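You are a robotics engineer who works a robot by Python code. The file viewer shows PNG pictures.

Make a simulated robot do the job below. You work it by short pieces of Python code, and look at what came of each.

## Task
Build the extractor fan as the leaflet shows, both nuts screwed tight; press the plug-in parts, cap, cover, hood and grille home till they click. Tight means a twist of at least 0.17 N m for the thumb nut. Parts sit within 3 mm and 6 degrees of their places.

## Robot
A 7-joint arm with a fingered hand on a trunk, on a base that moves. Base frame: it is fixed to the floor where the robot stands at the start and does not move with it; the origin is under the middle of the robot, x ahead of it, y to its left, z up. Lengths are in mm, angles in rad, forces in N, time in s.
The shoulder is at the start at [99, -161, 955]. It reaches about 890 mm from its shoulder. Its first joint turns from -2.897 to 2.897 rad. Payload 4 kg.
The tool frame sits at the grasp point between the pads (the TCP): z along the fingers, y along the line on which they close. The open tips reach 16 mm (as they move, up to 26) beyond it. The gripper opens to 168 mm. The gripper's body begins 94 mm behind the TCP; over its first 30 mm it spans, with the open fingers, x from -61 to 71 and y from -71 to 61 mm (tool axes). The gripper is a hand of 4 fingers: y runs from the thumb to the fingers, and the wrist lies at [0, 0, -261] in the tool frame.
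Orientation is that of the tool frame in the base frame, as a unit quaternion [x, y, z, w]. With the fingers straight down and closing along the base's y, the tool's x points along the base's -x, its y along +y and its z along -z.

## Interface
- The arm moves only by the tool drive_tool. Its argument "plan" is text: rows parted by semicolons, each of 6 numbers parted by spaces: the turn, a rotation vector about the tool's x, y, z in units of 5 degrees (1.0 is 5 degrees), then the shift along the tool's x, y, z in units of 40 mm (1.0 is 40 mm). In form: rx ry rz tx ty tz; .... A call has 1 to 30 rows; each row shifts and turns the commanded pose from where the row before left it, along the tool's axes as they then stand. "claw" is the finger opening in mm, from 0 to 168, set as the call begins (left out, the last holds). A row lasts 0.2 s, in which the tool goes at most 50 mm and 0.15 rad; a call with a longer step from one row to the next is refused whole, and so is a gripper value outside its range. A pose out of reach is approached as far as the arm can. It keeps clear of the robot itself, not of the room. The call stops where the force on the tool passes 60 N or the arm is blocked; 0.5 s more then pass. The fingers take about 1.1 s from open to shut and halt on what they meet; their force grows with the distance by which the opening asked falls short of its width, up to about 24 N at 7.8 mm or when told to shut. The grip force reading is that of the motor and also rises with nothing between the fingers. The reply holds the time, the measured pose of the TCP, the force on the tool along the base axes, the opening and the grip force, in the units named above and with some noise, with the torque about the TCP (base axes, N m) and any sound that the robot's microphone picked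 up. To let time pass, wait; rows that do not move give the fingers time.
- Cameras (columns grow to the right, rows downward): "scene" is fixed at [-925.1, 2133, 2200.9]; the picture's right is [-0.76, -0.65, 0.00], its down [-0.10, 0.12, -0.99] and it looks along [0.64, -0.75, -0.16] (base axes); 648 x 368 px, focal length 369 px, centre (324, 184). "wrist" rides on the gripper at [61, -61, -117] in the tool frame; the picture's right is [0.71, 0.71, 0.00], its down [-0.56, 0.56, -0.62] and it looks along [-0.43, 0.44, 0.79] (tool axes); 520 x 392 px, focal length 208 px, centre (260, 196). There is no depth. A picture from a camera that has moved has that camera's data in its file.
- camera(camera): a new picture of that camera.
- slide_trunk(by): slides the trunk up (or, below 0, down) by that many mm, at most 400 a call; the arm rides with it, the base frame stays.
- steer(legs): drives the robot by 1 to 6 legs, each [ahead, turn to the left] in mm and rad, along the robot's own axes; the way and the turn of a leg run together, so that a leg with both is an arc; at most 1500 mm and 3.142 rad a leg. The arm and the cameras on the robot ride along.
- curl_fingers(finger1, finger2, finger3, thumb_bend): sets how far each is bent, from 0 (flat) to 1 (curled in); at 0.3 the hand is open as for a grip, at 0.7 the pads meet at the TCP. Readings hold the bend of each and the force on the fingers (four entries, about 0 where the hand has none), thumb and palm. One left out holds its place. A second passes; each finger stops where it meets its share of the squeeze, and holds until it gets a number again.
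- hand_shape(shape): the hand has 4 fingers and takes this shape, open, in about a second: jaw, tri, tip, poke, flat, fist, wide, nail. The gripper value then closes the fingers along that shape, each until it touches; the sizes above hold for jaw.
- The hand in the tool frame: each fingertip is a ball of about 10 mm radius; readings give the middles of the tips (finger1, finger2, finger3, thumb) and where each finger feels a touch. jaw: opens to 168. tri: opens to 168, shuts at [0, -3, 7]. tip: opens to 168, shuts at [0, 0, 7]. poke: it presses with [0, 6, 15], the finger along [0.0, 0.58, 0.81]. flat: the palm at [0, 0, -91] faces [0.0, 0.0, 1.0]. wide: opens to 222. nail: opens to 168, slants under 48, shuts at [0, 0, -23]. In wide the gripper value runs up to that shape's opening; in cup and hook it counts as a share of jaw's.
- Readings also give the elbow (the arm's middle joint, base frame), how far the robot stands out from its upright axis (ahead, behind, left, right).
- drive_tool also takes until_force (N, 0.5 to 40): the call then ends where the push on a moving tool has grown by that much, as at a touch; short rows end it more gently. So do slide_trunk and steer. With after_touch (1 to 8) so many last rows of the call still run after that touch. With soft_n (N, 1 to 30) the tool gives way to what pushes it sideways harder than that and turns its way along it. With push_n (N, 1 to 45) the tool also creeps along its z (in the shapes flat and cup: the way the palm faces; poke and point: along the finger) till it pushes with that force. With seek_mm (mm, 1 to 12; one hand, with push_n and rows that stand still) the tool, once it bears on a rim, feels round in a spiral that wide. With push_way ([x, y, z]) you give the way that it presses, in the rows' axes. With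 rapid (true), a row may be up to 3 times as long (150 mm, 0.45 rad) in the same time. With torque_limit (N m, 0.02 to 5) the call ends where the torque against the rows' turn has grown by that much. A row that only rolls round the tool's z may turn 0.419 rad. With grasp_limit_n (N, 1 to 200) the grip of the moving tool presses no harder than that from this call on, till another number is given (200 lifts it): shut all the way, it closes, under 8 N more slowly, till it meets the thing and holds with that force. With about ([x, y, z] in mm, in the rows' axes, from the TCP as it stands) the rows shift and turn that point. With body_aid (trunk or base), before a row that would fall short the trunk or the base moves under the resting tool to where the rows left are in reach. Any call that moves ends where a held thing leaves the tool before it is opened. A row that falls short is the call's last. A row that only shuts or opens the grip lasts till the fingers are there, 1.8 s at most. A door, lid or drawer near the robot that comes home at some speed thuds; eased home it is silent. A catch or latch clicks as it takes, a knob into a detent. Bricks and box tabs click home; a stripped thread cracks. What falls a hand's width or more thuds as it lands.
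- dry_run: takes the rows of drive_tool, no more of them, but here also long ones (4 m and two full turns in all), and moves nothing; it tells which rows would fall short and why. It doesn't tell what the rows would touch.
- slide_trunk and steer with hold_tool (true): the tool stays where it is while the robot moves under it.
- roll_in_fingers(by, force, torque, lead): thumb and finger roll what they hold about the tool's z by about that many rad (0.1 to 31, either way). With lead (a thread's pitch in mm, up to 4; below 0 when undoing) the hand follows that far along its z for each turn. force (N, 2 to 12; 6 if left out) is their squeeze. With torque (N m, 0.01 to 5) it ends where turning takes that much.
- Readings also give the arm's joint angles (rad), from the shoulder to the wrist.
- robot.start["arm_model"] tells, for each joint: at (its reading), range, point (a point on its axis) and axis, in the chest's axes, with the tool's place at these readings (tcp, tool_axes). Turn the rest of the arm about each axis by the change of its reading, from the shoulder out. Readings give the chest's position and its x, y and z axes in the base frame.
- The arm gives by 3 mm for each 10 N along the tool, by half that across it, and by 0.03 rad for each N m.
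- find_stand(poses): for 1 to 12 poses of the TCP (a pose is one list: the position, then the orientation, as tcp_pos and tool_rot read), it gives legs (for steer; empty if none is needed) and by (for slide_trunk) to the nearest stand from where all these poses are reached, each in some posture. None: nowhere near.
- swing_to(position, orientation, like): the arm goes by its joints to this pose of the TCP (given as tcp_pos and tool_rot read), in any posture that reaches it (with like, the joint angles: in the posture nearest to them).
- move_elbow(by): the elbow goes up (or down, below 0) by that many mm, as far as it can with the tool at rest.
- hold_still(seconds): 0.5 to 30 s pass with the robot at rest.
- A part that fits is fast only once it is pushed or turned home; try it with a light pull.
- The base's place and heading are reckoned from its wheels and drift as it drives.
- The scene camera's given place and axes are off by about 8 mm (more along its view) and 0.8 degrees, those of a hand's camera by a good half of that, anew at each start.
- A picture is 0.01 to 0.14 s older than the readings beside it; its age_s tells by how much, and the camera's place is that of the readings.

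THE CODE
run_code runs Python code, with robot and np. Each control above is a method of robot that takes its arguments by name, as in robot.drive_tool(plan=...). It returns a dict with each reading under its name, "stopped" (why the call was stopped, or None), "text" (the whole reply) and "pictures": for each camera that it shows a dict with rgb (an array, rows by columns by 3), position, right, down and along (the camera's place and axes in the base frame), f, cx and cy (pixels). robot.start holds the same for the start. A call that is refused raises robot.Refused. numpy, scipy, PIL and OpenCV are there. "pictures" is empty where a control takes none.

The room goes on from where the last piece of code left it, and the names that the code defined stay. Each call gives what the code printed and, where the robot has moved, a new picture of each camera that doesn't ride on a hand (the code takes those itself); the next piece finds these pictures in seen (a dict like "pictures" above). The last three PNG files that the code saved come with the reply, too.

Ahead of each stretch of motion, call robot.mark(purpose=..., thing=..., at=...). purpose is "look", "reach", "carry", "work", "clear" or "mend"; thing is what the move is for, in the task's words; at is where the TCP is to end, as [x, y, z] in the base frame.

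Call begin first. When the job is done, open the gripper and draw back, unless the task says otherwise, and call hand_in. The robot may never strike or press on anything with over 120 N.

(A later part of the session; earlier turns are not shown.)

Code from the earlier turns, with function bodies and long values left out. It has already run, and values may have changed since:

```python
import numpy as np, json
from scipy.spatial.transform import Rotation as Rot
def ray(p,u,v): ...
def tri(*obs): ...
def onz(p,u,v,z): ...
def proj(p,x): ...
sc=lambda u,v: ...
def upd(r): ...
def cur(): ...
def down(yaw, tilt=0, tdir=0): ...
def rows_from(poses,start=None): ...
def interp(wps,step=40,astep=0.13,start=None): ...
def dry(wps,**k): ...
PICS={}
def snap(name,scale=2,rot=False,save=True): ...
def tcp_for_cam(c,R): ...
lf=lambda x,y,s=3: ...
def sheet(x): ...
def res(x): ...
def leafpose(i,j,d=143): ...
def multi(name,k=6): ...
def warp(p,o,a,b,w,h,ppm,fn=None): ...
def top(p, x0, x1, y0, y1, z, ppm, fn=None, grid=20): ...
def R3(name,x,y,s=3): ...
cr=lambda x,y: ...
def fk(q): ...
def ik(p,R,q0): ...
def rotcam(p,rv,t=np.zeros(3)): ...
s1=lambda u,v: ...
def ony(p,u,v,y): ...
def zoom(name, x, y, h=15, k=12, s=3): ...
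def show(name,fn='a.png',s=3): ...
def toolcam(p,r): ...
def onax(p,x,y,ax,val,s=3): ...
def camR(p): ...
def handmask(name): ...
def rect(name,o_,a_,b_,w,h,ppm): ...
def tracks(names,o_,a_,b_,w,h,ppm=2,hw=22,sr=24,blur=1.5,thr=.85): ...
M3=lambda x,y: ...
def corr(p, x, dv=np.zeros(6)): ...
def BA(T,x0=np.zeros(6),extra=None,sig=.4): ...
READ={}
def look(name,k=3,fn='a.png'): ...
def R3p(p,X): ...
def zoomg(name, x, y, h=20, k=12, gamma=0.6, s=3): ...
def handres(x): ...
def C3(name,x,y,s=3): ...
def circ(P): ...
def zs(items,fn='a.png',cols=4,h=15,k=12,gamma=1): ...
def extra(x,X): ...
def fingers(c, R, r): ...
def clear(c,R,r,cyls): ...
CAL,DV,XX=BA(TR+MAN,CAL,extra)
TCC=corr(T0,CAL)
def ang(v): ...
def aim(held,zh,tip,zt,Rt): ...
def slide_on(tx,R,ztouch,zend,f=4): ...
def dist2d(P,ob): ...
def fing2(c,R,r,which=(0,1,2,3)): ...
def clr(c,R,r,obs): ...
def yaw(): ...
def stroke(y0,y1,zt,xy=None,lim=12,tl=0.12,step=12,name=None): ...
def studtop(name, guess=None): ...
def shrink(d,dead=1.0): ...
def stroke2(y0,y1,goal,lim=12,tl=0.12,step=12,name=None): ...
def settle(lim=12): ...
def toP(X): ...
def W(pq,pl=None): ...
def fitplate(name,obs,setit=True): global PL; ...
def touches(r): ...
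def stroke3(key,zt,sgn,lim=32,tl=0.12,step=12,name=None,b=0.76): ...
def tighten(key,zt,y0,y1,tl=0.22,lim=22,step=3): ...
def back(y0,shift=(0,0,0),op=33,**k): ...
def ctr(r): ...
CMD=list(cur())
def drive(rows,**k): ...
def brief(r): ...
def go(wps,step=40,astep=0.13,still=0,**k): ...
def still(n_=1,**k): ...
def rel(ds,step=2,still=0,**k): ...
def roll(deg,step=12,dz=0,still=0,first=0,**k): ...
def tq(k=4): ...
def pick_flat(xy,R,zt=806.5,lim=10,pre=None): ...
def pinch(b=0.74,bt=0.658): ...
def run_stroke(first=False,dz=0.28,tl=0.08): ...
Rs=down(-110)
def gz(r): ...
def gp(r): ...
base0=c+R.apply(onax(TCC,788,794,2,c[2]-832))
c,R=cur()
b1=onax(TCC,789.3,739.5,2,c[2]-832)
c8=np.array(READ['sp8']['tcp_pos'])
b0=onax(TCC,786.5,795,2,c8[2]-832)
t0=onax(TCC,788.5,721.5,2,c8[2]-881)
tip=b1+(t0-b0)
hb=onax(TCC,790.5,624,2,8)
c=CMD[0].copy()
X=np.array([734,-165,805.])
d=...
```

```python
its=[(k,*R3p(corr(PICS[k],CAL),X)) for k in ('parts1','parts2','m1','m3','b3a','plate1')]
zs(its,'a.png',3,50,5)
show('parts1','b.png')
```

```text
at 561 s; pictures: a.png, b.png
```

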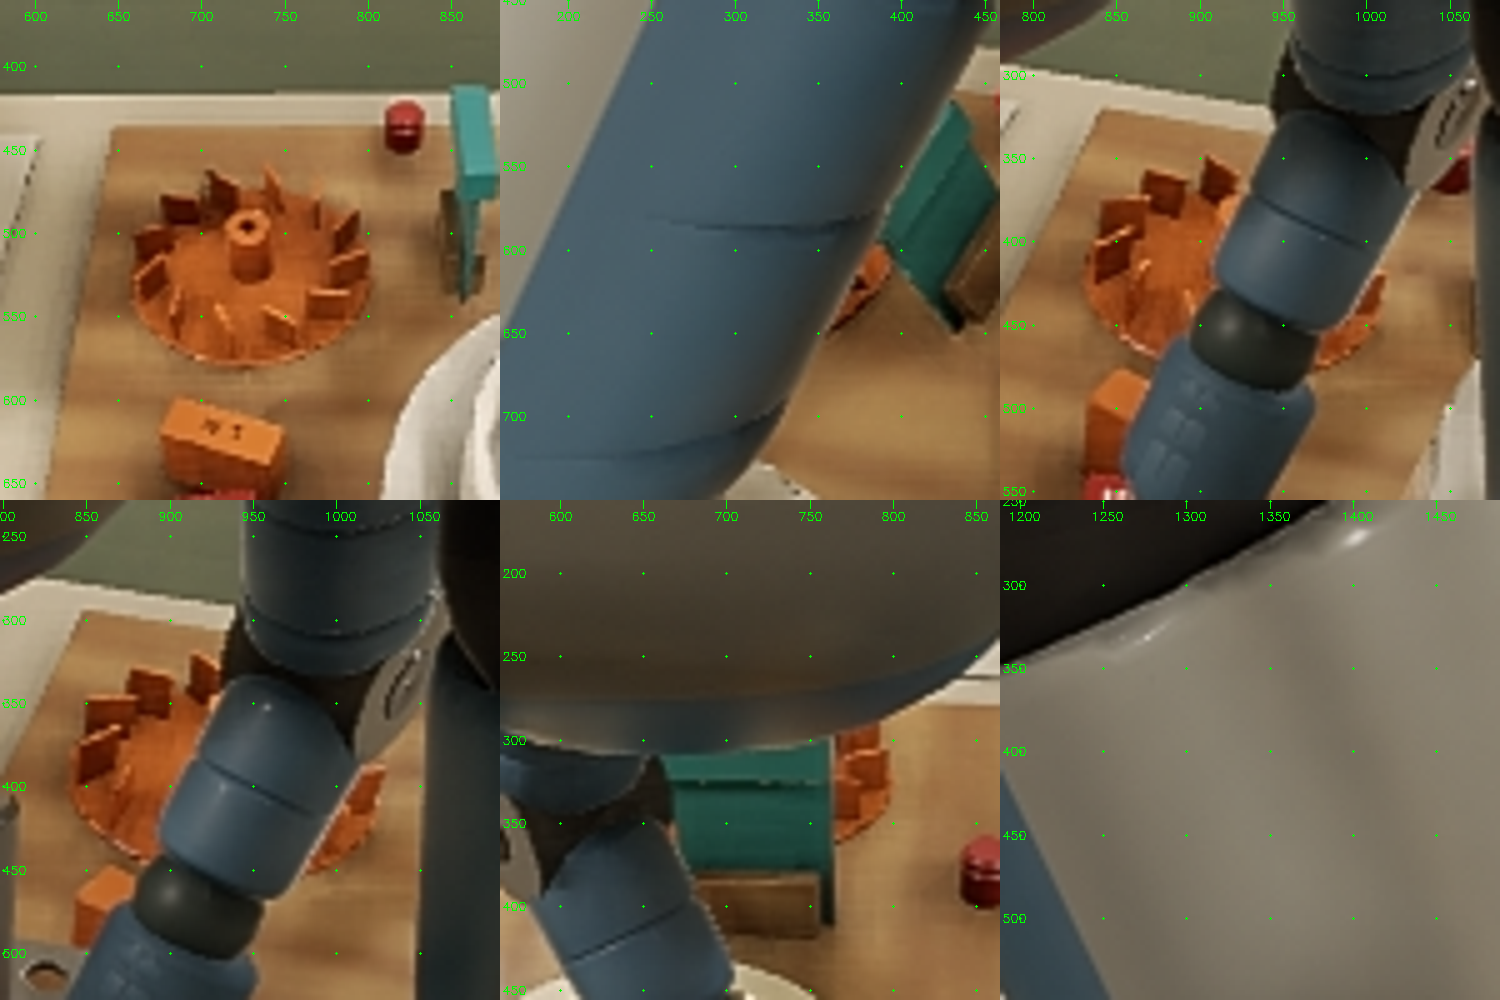

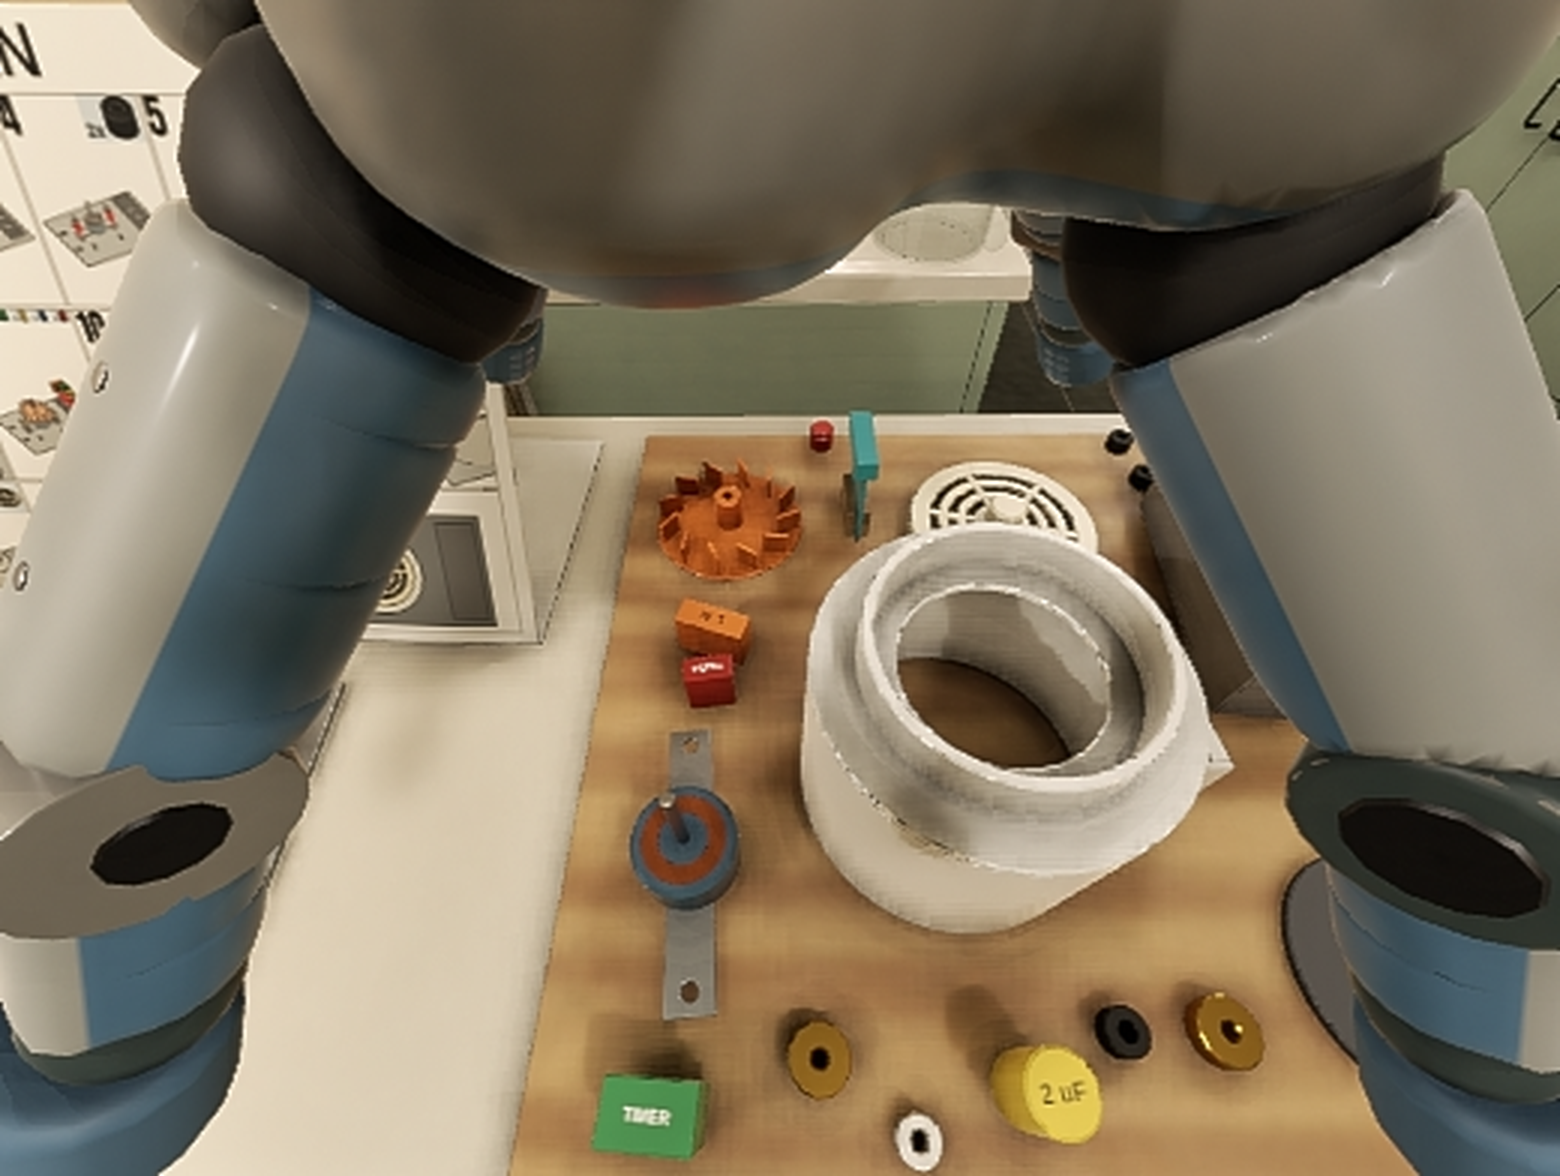

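```python
def vert(name,base,topp,zb):
    B=onz(*C3(name,*base),zb);best=min((np.linalg.norm(onz(*C3(name,*topp),z)[:2]-B[:2]),z) for z in np.arange(zb,zb+320,0.25));return B.round(1),best
P_=[onz(*C3('parts1',*u),791) for u in [(658,535),(801,530),(728,579),(680,567),(780,565)]]
print(circ([p[:2] for p in P_]))
print('hub',vert('parts1',(730,520),(727.5,496),792))
print('blade',vert('parts1',(790,548),(790,533),792),vert('parts1',(765,552),(764,537),792))
print('flap',vert('parts1',(858,541),(866,467),789))
for z in (850,860,870): print(z,[onz(*C3('parts1',*u),z)[:2].round(0) for u in [(850,412),(872,412),(878,467),(856,467)]])
print('leaflet',onz(*C3('parts1',540,641),783),onz(*C3('parts1',604,441),783))
print([ (k,p['position']) for k,p in PICS.items() if k.startswith('leaf')])
show('leaf1','a.png');show('m3','b.png')
```

```text
(array([ 735.2, -164.9,   49.4]), np.float64(1.1))
hub (array([ 737.5, -164.3,  792. ]), (np.float64(0.20000000000001705), np.float64(814.75)))
blade (array([ 718.9, -209.1,  792. ]), (np.float64(0.22360679774997896), np.float64(806.75))) (array([ 712.8, -193.3,  792. ]), (np.float64(0.4123105625617495), np.float64(806.75)))
flap (array([ 735.2, -253.2,  789. ]), (np.float64(1.70293863659263), np.float64(854.5)))
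850 [array([ 792., -237.]), array([ 794., -251.]), array([ 742., -259.]), array([ 739., -246.])]
860 [array([ 779., -237.]), array([ 781., -251.]), array([ 730., -258.]), array([ 728., -246.])]
870 [array([ 765., -238.]), array([ 767., -251.]), array([ 718., -258.]), array([ 716., -246.])]
leaflet [627.5 -68.9 783. ] [814.1 -45.  783. ]
[('leaf1', array([ 427.3,  100.9, 1092.8])), ('leaf2', array([486.9, 239.1, 938.7])), ('leaf3', array([533.3, 138.7, 981.2])), ('leaf4', array([537. , -10.2, 957.1]))]
at 561 s; pictures: a.png, b.png
```

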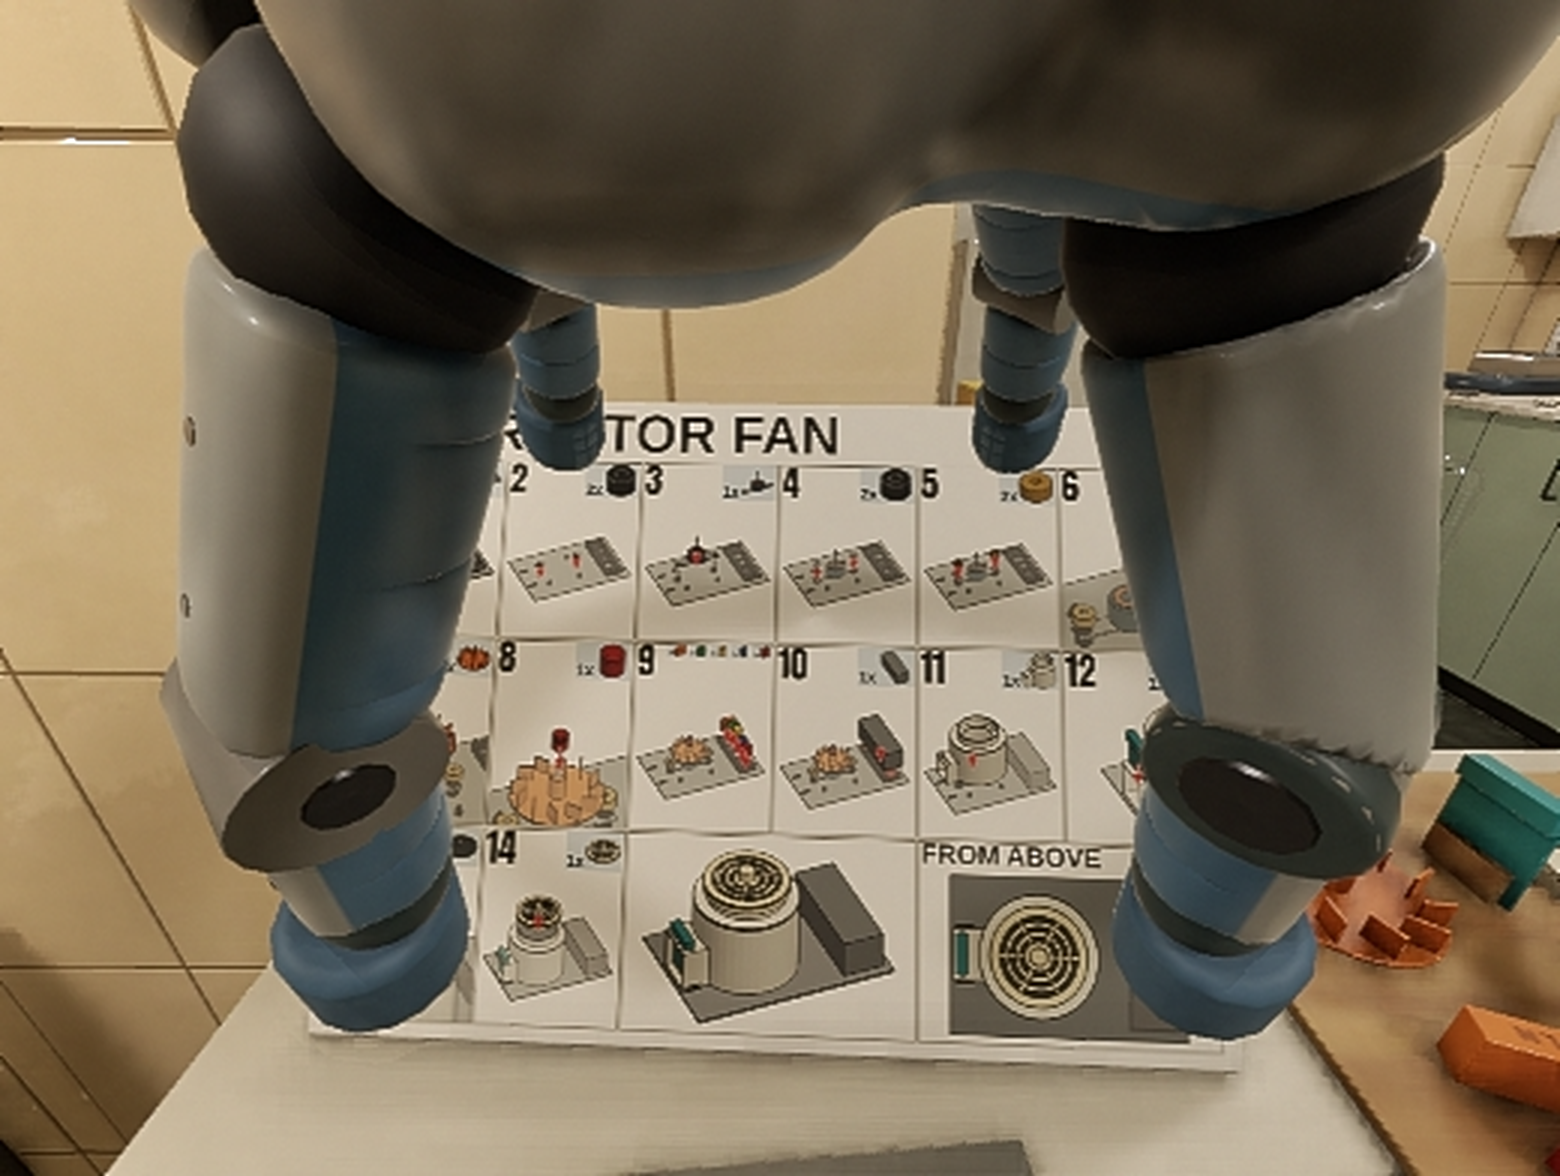

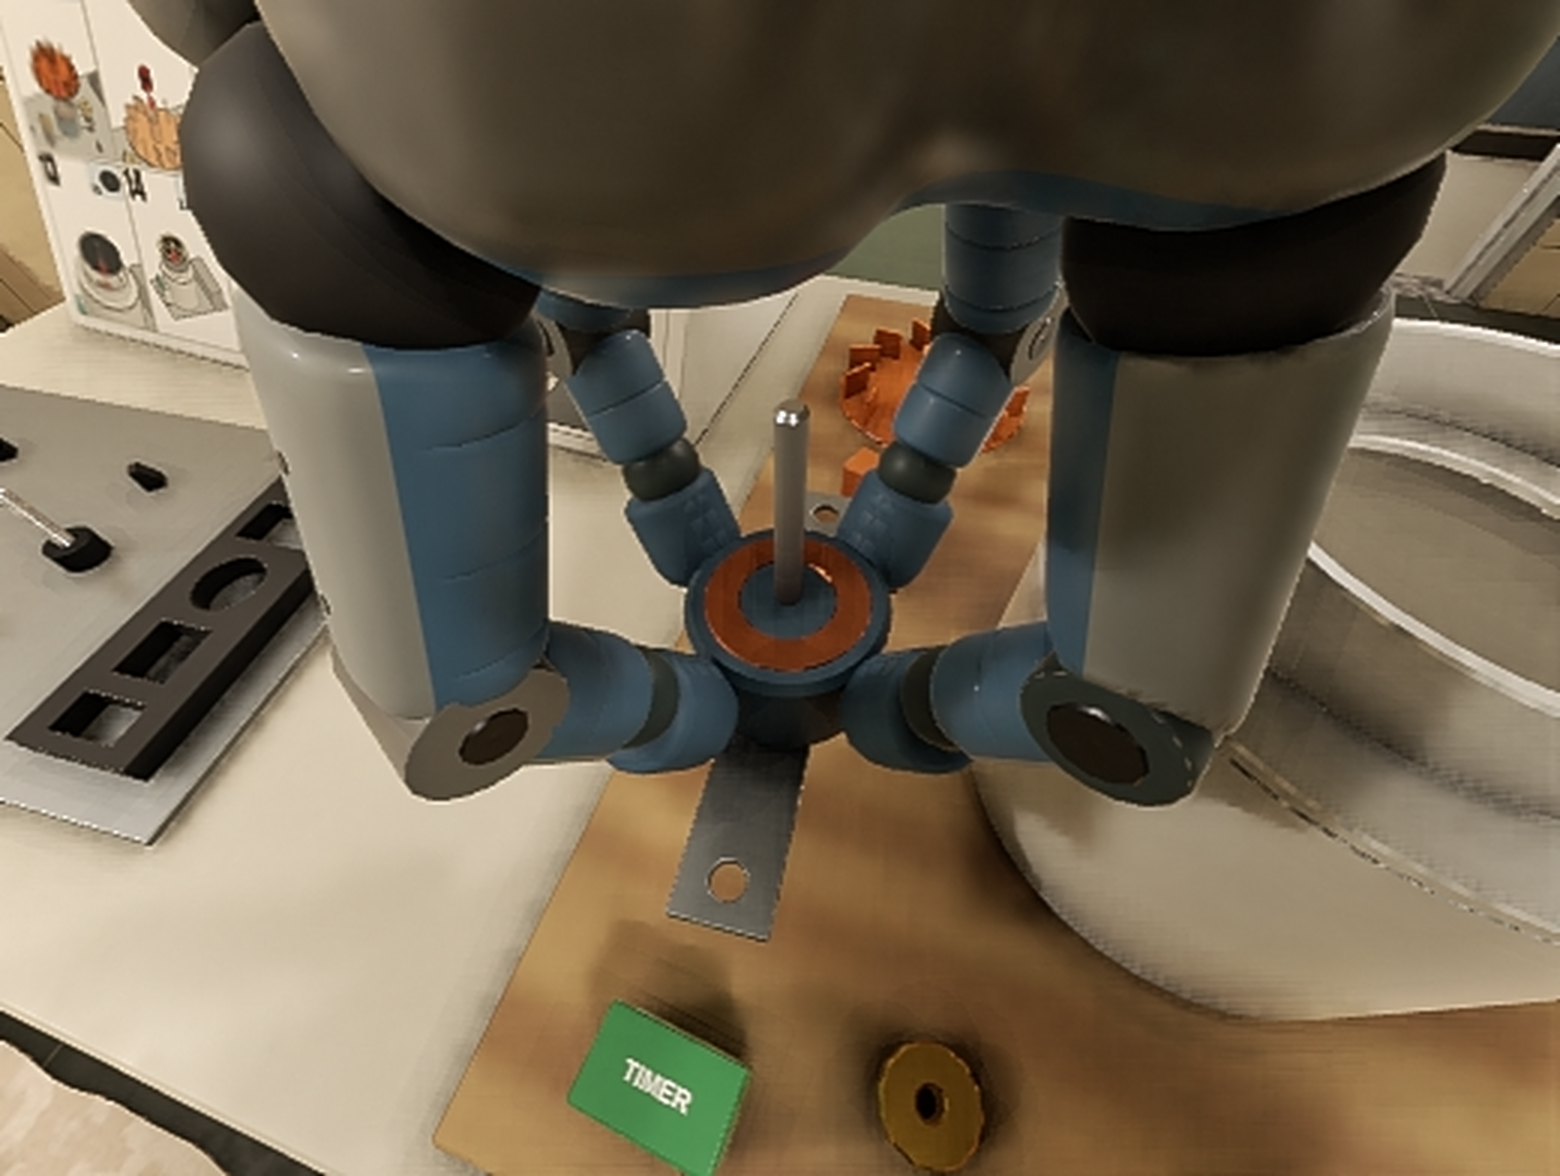

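```python
robot.mark(purpose='reach',thing='impeller',at=[735.5,-164.8,818])
Ri=down(-58)
wps=[((440,120,925),down(-104),35),((500,-90,930),down(-80),48),((620,-165,925),down(-66),48),((715,-166,900),Ri,45),((735.5,-165,868),Ri,20)]
print(dry(wps)['text'][:60])
r=go(wps,claw=30,still=1)
look('im1')
```

```text
15 every row is in reach
fingertips at the last pose, as now bent (base frame): [[722.0, -146.0, 861.0], [756.0, -154.0, 861.0], [748.0, -188.0, 861.0], [715.0, -179.0, 861.0]]
every row is in reach
fingertips at the last pose, as now be
ok | 564.1 [734.2, -165.9, 868.7] [0.9, 0.1, 0.3] [0.02, -0.01, -0.01] 29.5 0.0 | yaw -58.2 tilt -0.2 0.1 | off [-0.9 -0.6  0.5] | ff [0.0, 0.0, 0.0, 0.1, 0.1]
at 564 s; pictures: scene, a.png
```

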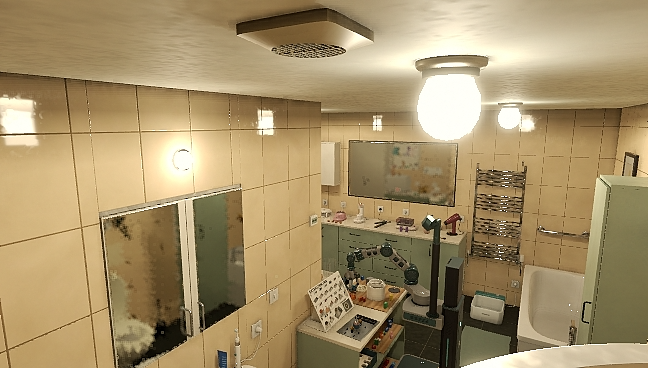

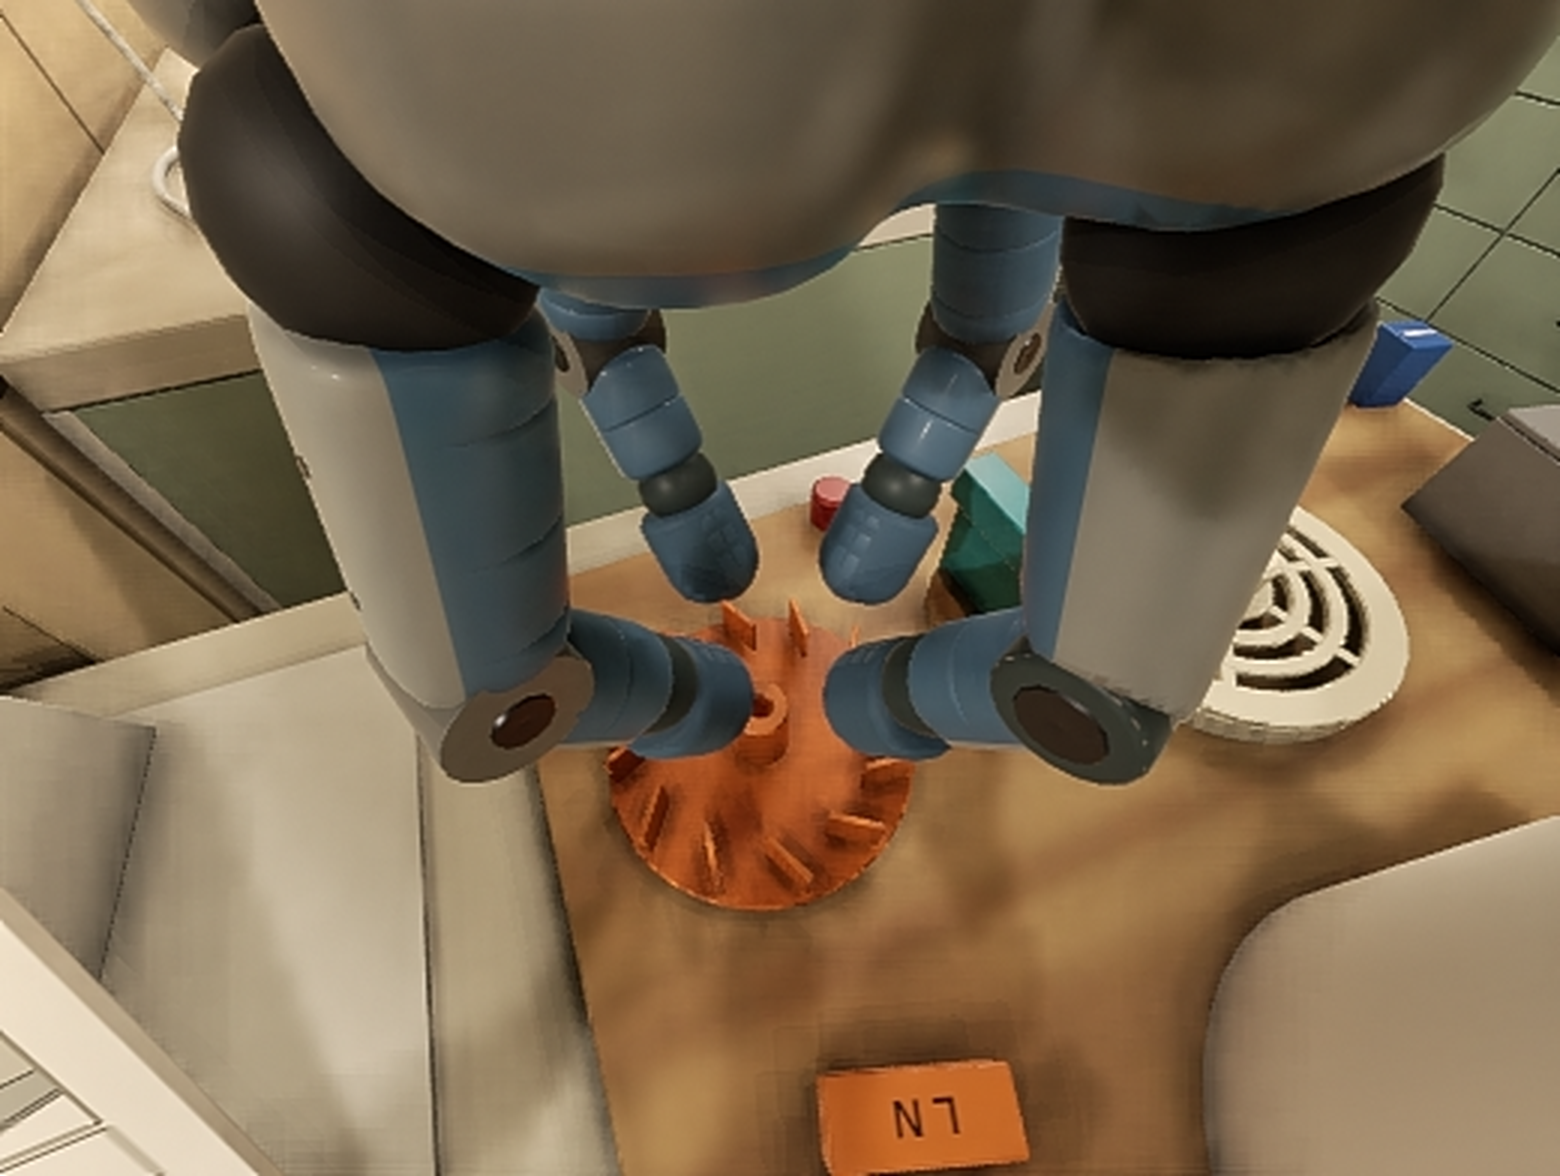

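```python
zs([('im1',762,760)],'a.png',1,55,9)
print(tri(C3('im1',761,707),C3('parts1',727.5,496)))
```

```text
(array([ 742.8, -160.9,  807.8]), [1.8, 1.8])
at 564 s; pictures: a.png
```

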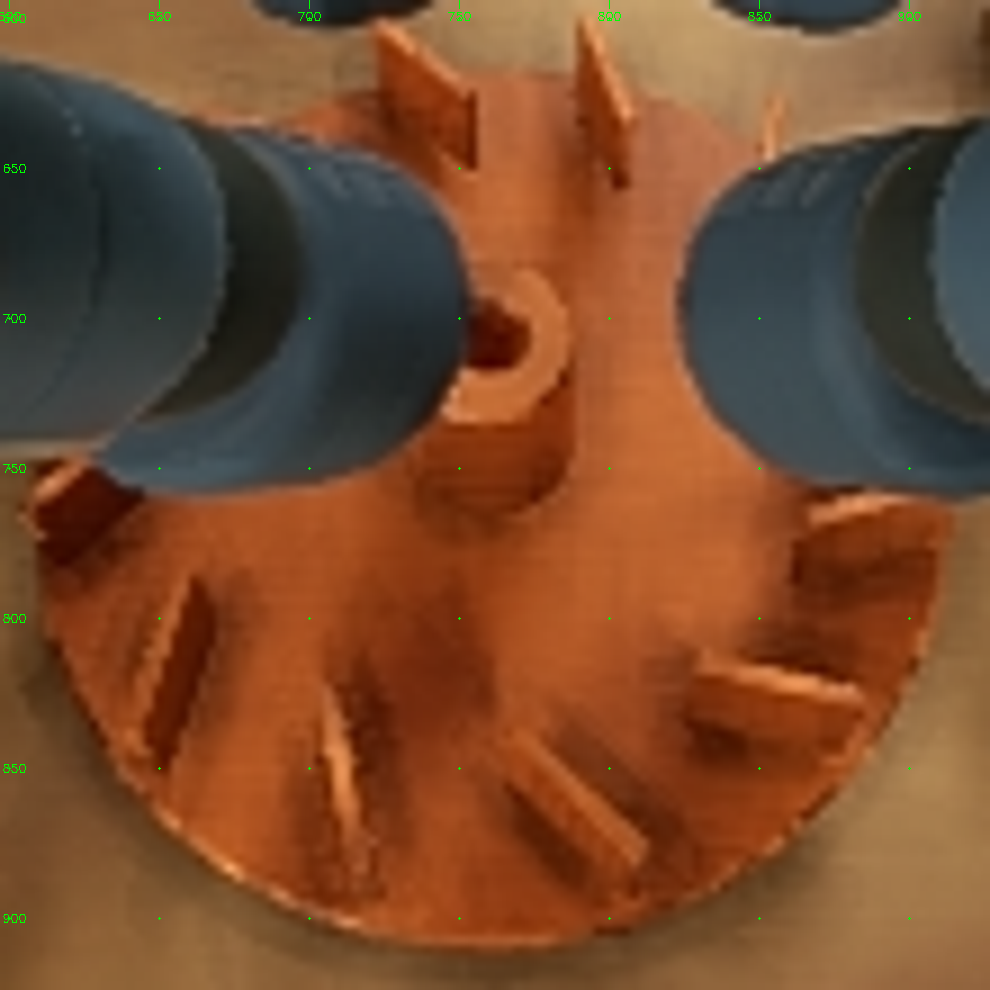

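```python
c,R=cur()
def T2B(x,y,z,name=None):
    if name: rr=READ[name];c_=np.array(rr['tcp_pos']);R_=Rot.from_quat(rr['tool_rot'])
    else: c_,R_=cur()
    # intersect the ray (tool-frame camera) with the base plane z
    a=c_+R_.apply(onax(TCC,x,y,2,-50));b=c_+R_.apply(onax(TCC,x,y,2,150))
    return a+(b-a)*(z-a[2])/(b[2]-a[2])
rim=[(611,790),(640,853),(690,894),(765,910),(830,896),(880,858),(910,790),(770,618),(820,628)]
ci=circ([T2B(*u,791.5)[:2] for u in rim]);print(ci)
for z in (808,812,816,820): print(z,T2B(761,707.5,z).round(1),np.linalg.norm(T2B(787,707,z)-T2B(761,707.5,z)).round(1))
print('hub base front',T2B(761,765,792))
for nm,t,b in [('b1',(756,627),(755,649)),('b2',(807,634),(804,656)),('b3',(868,767),(863,787)),('b4',(830,812),(826,830))]:
    B=T2B(*b,792);best=min((np.linalg.norm(T2B(*t,z)[:2]-B[:2]),z) for z in np.arange(792,830,.25));print(nm,B.round(1),np.linalg.norm(B[:2]-ci[0][:2]).round(1),best)
```

```text
(array([ 736.1, -159. ,   49.6]), np.float64(0.7))
808 [ 740.5 -159.7  808. ] 8.1
812 [ 738.5 -159.3  812. ] 7.9
816 [ 736.5 -159.   816. ] 7.7
820 [ 734.6 -158.7  820. ] 7.5
hub base front [ 728.62319165 -156.86063637  792.        ]
b1 [ 771.7 -163.5  792. ] 35.9 (np.float64(0.769735979073577), np.float64(806.0))
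b2 [ 764.9 -180.1  792. ] 35.8 (np.float64(0.5485825094618466), np.float64(806.5))
b3 [ 714.7 -186.6  792. ] 34.9 (np.float64(0.32159335876198536), np.float64(808.25))
b4 [ 704.6 -171.8  792. ] 34.0 (np.float64(0.09371396867934925), np.float64(808.75))
at 564 s; pictures: none, as the robot has not moved
```

```python
xy=np.array([736.5,-158.9])
r=go([((*xy,845),Ri,14),((*xy,836),Ri,9)],claw=25)
r=go([((*xy,815.5),Ri,5)],until_force=3)
if r['stopped']: raise RuntimeError('touch')
r=still(3,claw=0,grasp_limit_n=14);print(r['fingertips'],ctr(r))
```

```text
ok | 565.2 [736.2, -159.5, 837.0] [-0.3, -0.4, -0.1] [0.02, 0.0, -0.01] 24.1 0.0 | yaw -58.2 tilt -0.2 0.1 | off [-0.2 -0.4  0.7] | ff [0.1, 0.1, 0.0, 0.0, 0.0]
ok | 566.6 [738.2, -158.8, 815.4] [-0.6, 0.2, 0.3] [-0.01, 0.01, -0.02] 24.1 0.1 | yaw -58.2 tilt -0.2 0.1 | off [ 1.7  0.1 -0.1] | ff [0.0, 0.1, 0.0, 0.0, 0.1]
ok | 567.7 [738.2, -158.8, 815.1] [-0.4, -0.3, 0.0] [-0.03, 0.0, 0.0] 13.2 9.4 | yaw -58.2 tilt -0.2 0.1 | off [ 1.7  0.1 -0.4] | ff [8.5, 9.2, 8.7, 9.2, 0.0]
     mean force: [-0.21, -0.01, 0.01] | touch: [[8.8, 0.6, 5.2], [-1.5, 10.0, 6.4], [-9.0, -0.7, 6.2], [0.7, -8.1, 6.1]]
[[16.3, 0.0, 5.9], [-0.3, 16.3, 5.9], [-16.2, 0.8, 6.1], [0.3, -14.9, 6.2]] [-0.1, 1.0, 0]
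at 568 s; pictures: scene
```

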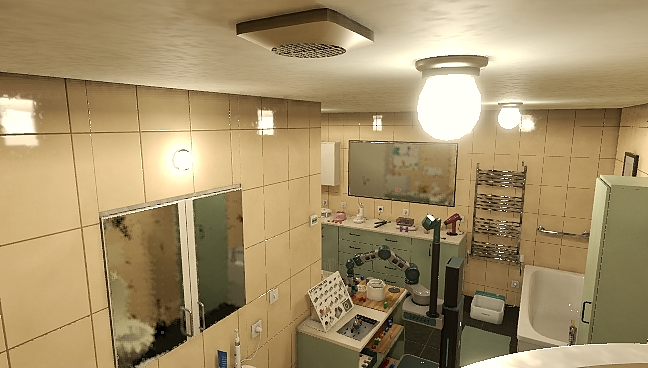

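```python
robot.mark(purpose='carry',thing='impeller',at=[426,180.5,867])
c=CMD[0].copy();Rs=down(-110)
wps=[((c[0],c[1],830),Ri,8),((c[0],c[1],880),Ri,26),((710,-160,925),Ri,35),((620,-160,942),down(-66),46),((500,-90,942),down(-82),46),((436,120,932),down(-106),46),((426.5,180.3,920),Rs,22)]
r=go(wps,still=1)
look('im2')
```

```text
ok | 572.3 [426.0, 179.5, 920.5] [0.1, -0.1, -0.6] [0.01, -0.01, 0.02] 14.9 13.5 | yaw -109.8 tilt -0.3 0.1 | off [-0.3 -0.6  0.3] | ff [12.4, 13.0, 13.1, 12.5, 0.1]
     touch: [[9.0, 1.1, 6.1], [-0.8, 8.9, 5.7], [-8.5, -0.5, 6.3], [1.5, -8.1, 6.0]]
at 572 s; pictures: scene, a.png
```

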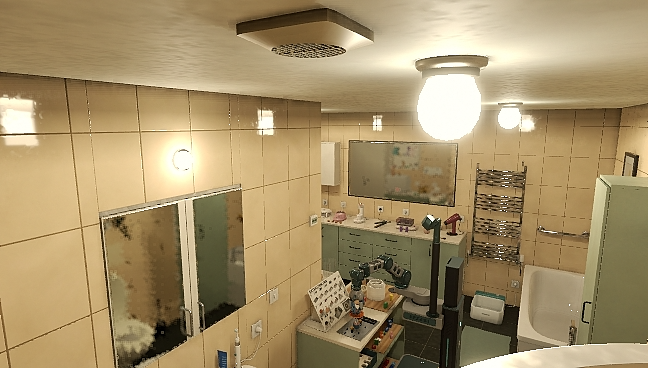

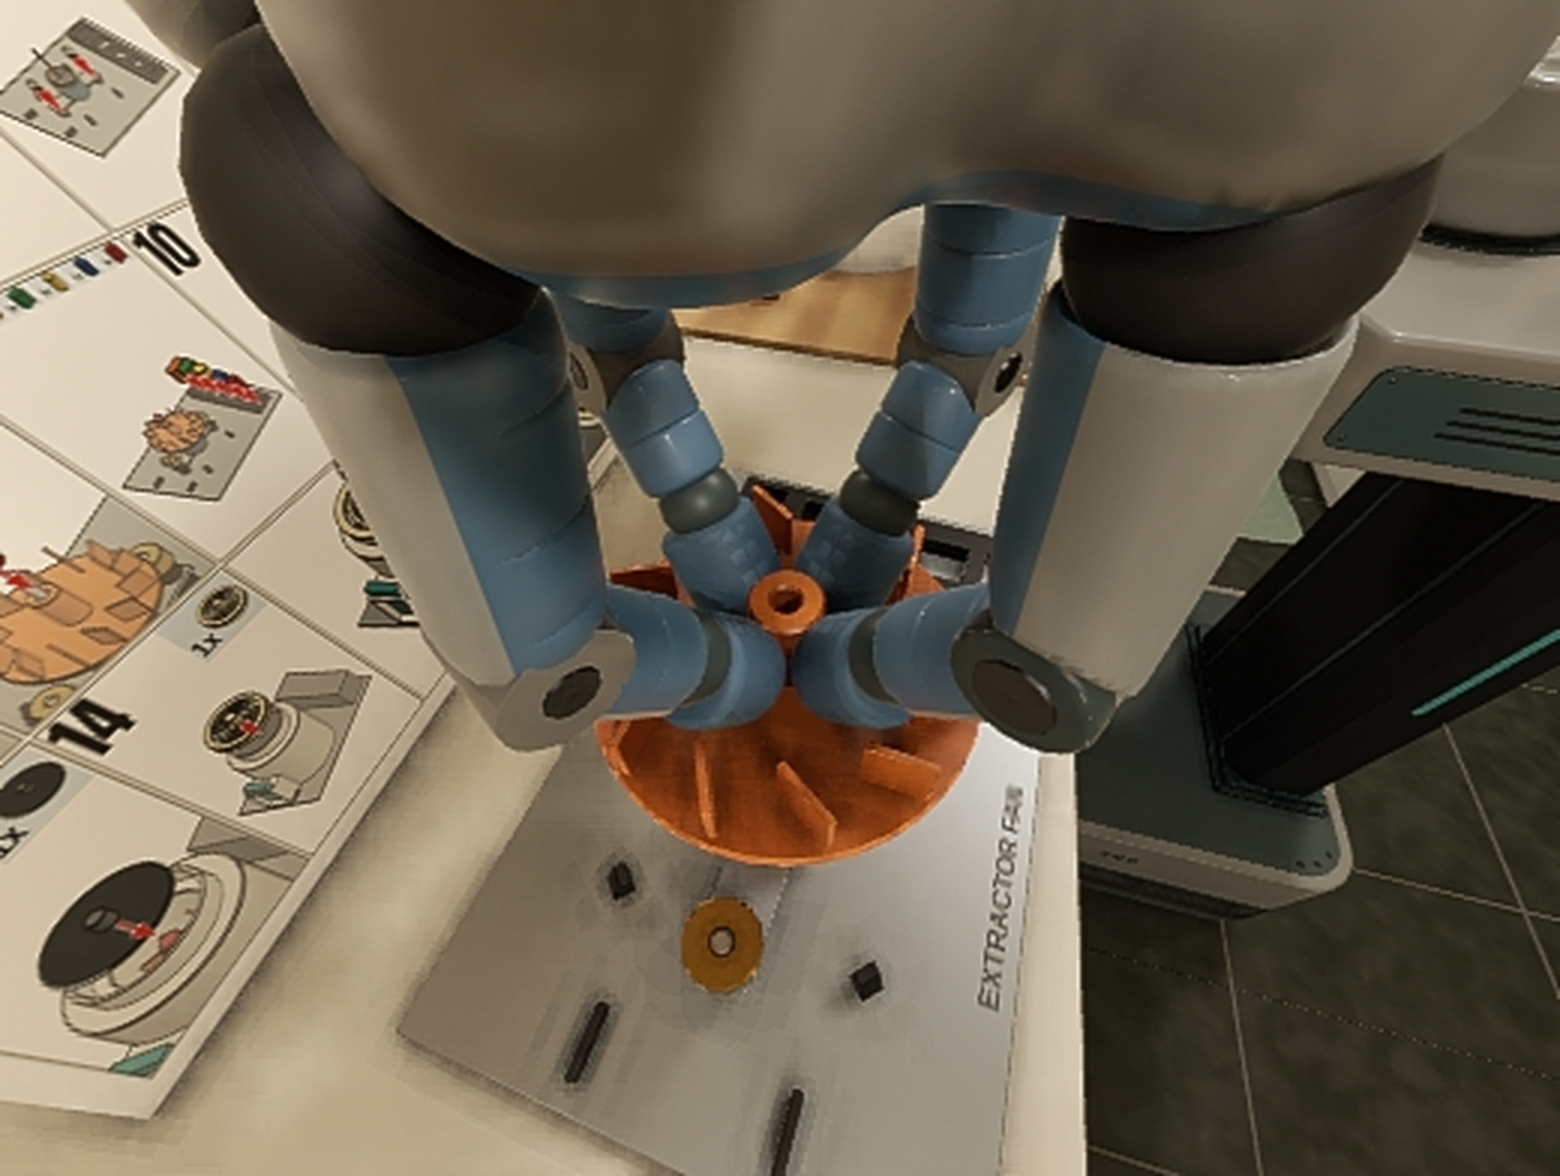

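```python
zs([('im2',722,942),('sp11',722,927),('sp11',787,672),('im2',787,602)],'a.png',4,15,12)
zs([('im2',790,780)],'b.png',1,70,8)
```

```text
at 572 s; pictures: a.png, b.png
```

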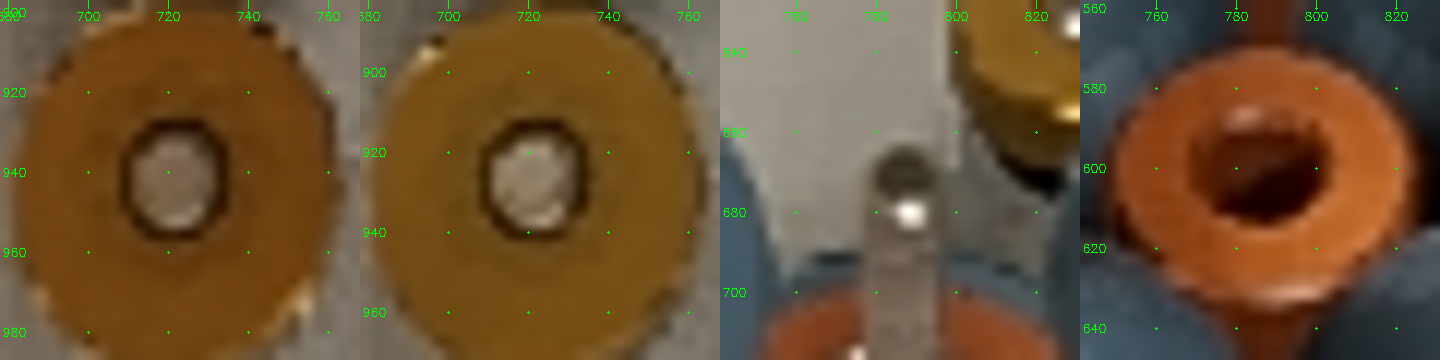

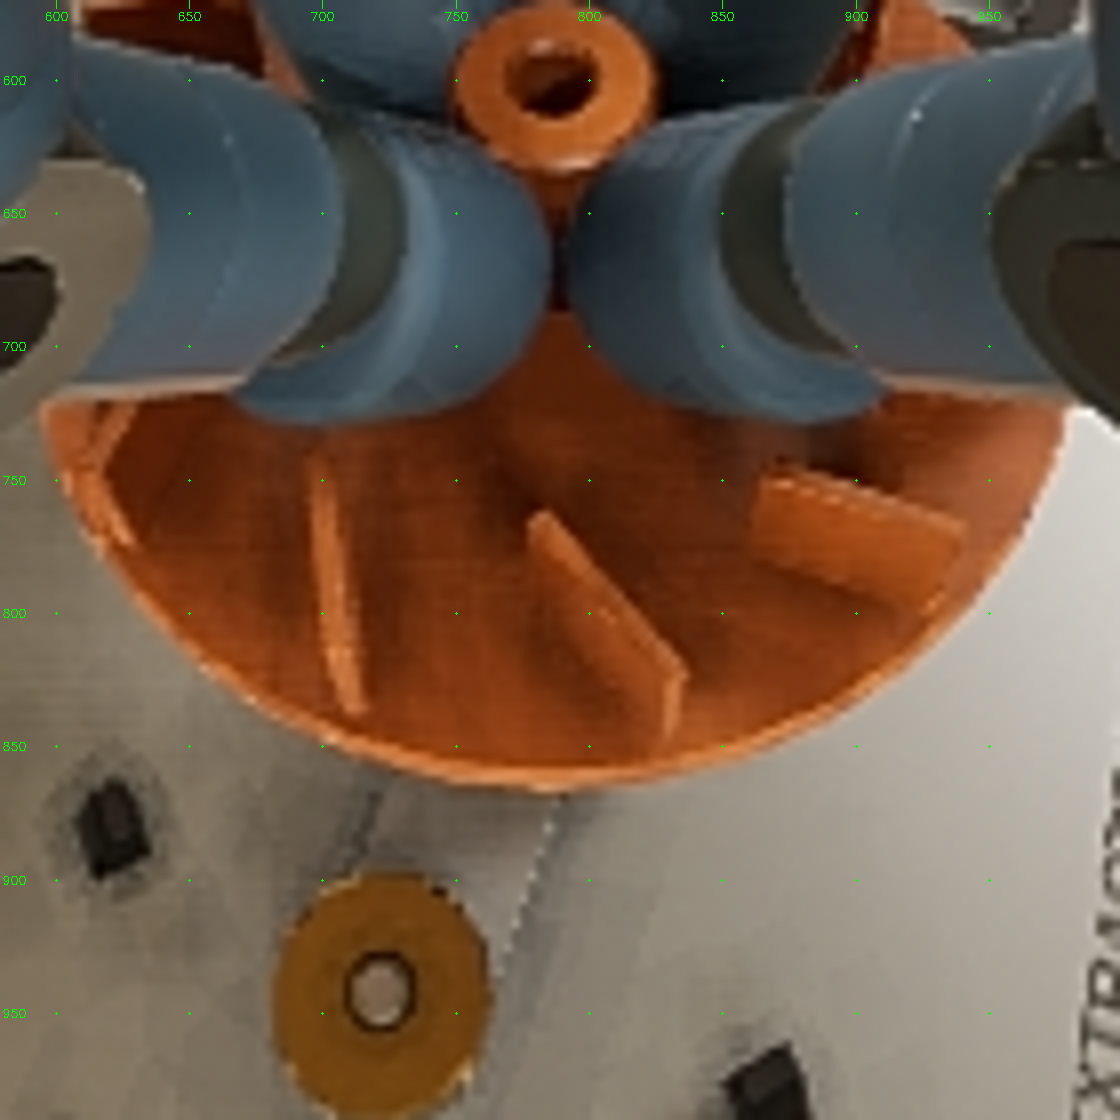

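```python
sA=T2B(721.5,926.5,828.3,'sp11');tA=T2B(787,669.5,881,'sp11');OFF=tA-sA;print(sA,tA,OFF)
sB=T2B(721.5,941.7,828.3);tip=sB+OFF;print('tip',tip)
rim=[(593,722),(610,768),(650,819),(700,850),(785,867),(850,855),(900,829),(950,787),(980,724)]
for zt in (25,26.5,28): print(zt,circ([onax(TCC,*u,2,zt)[:2] for u in rim]))
hb=onax(TCC,786.5,601.5,2,-1.5);print(hb)
c,R=cur();print(R.inv().apply(tip-c))
```

```text
[420.02781601 237.82251978 828.3       ] [425.98472069 181.75080017 881.        ] [  5.95690468 -56.0717196   52.7       ]
tip [425.23064415 180.53186033 881.        ]
25 (array([ 0. ,  0.6, 50.4]), np.float64(0.7))
26.5 (array([-0.6,  1.3, 50.9]), np.float64(0.8))
28 (array([-1.3,  1.9, 51.5]), np.float64(0.8))
[ 0.1  0.3 -1.5]
[ 0.93055669 -1.11168704 39.49436492]
at 572 s; pictures: none, as the robot has not moved
```

```python
d=R.apply([1.0,-1.8,0]);print(d)
r=rel([(d[0],d[1],-8,4)],still=1)
look('im3',fn=None);zs([('im3',722,930)],'a.png',1,15,12)
```

```text
[-1.35510469  1.55036694 -0.00732338]
ok | 573.4 [427.1, 180.4, 910.9] [0.4, 0.2, -1.1] [-0.01, 0.01, 0.0] 14.2 14.1 | yaw -109.8 tilt -0.2 0.0 | off [ 2.1 -1.2 -1.3] | ff [12.8, 12.5, 12.6, 11.3, 0.0]
     touch: [[8.2, 0.5, 6.2], [-0.5, 8.9, 6.5], [-9.5, -0.9, 5.4], [1.6, -8.3, 6.3]]
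at 573 s; pictures: scene, a.png
```

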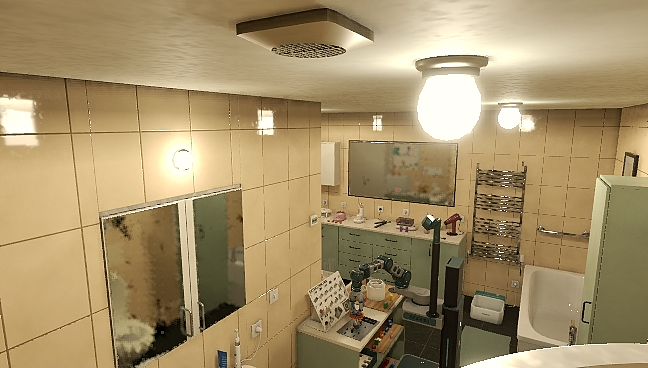

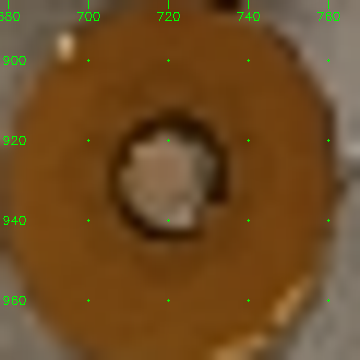

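```python
c,R=cur();tip=T2B(720,929.3,828.3)+OFF;e=R.inv().apply(tip-c)[:2]-np.array([-0.1,0.7]);print('err tool',e)
d=R.apply([*e,0])
if np.linalg.norm(d)>2.5: raise RuntimeError('off')
r=rel([(d[0]*.8,d[1]*.8,-2,2),(0,0,-12,1.5)],until_force=3)
```

```text
err tool [-0.1808894  -0.73587445]
ok | 575.8 [425.0, 181.3, 896.8] [1.6, -2.1, 1.3] [-0.05, -0.04, 0.0] 14.2 14.0 | yaw -109.8 tilt -0.3 -0.1 | off [ 0.6 -0.4 -1.4] | ff [12.5, 13.8, 13.1, 10.9, 0.0]
     touch: [[9.2, 1.0, 5.4], [-1.1, 9.9, 6.3], [-9.1, -0.9, 5.4], [1.0, -7.8, 5.4]]
at 576 s; pictures: scene
```

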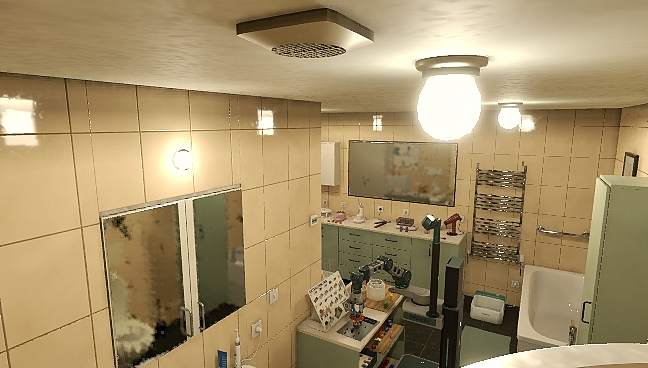

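```python
r=rel([(0.8,-1.0,-4,4),(0,0,-20,5),(0,0,-10,1.5)],until_force=5)
look('im4',fn=None);zs([('im4',790,600)],'a.png',1,40,9)
```

```text
ok | 578.9 [424.8, 180.4, 864.2] [0.0, -0.8, 0.4] [0.0, 0.01, -0.04] 14.2 13.5 | yaw -109.8 tilt -0.2 0.0 | off [-0.3 -0.2  0. ] | ff [13.1, 12.9, 13.0, 11.4, 0.0]
     touch: [[8.9, 1.2, 6.0], [-0.6, 8.4, 5.9], [-9.6, -1.4, 6.6], [0.9, -8.6, 5.8]]
at 579 s; pictures: scene, a.png
```

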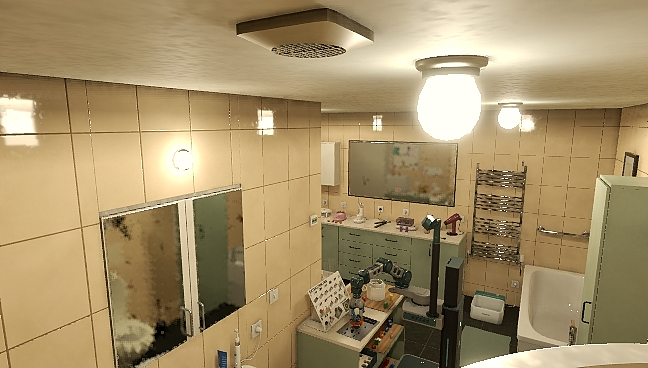

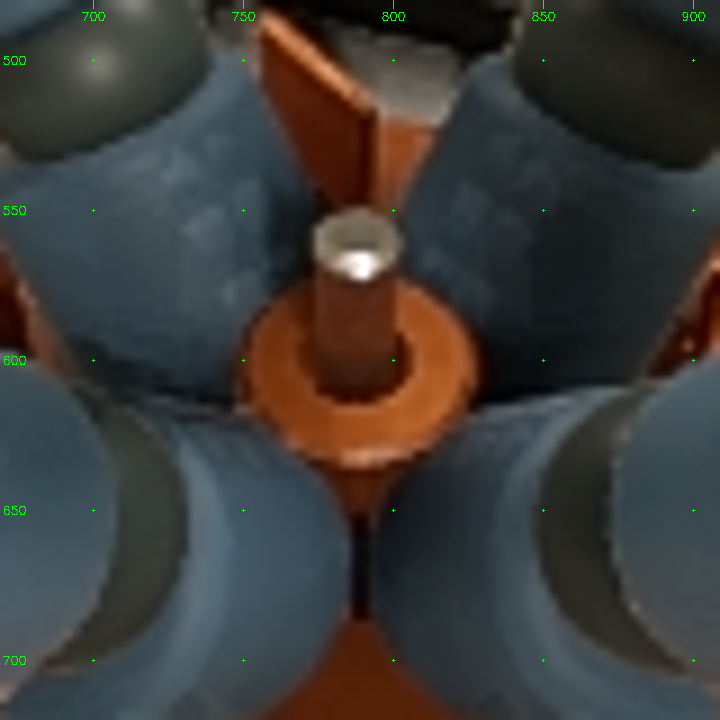

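```python
r=rel([(0,0,-8,1.5)],until_force=4)
look('im5',fn=None);zs([('im5',790,600)],'a.png',1,40,9)
```

```text
stopped in row 3: the force on the tool changed by as much as was asked | 580.0 [424.9, 180.4, 864.1] [0.8, -0.3, 1.2] [0.0, 0.04, -0.04] 14.2 14.1 | yaw -109.8 tilt -0.2 0.0 | off [-0.2 -0.2 -0. ] | ff [13.6, 13.1, 13.5, 11.5, 0.1]
     touch: [[8.8, 0.9, 6.1], [-1.4, 9.3, 6.4], [-8.8, -0.6, 5.6], [1.1, -7.7, 5.4]]
at 580 s; pictures: scene, a.png
```

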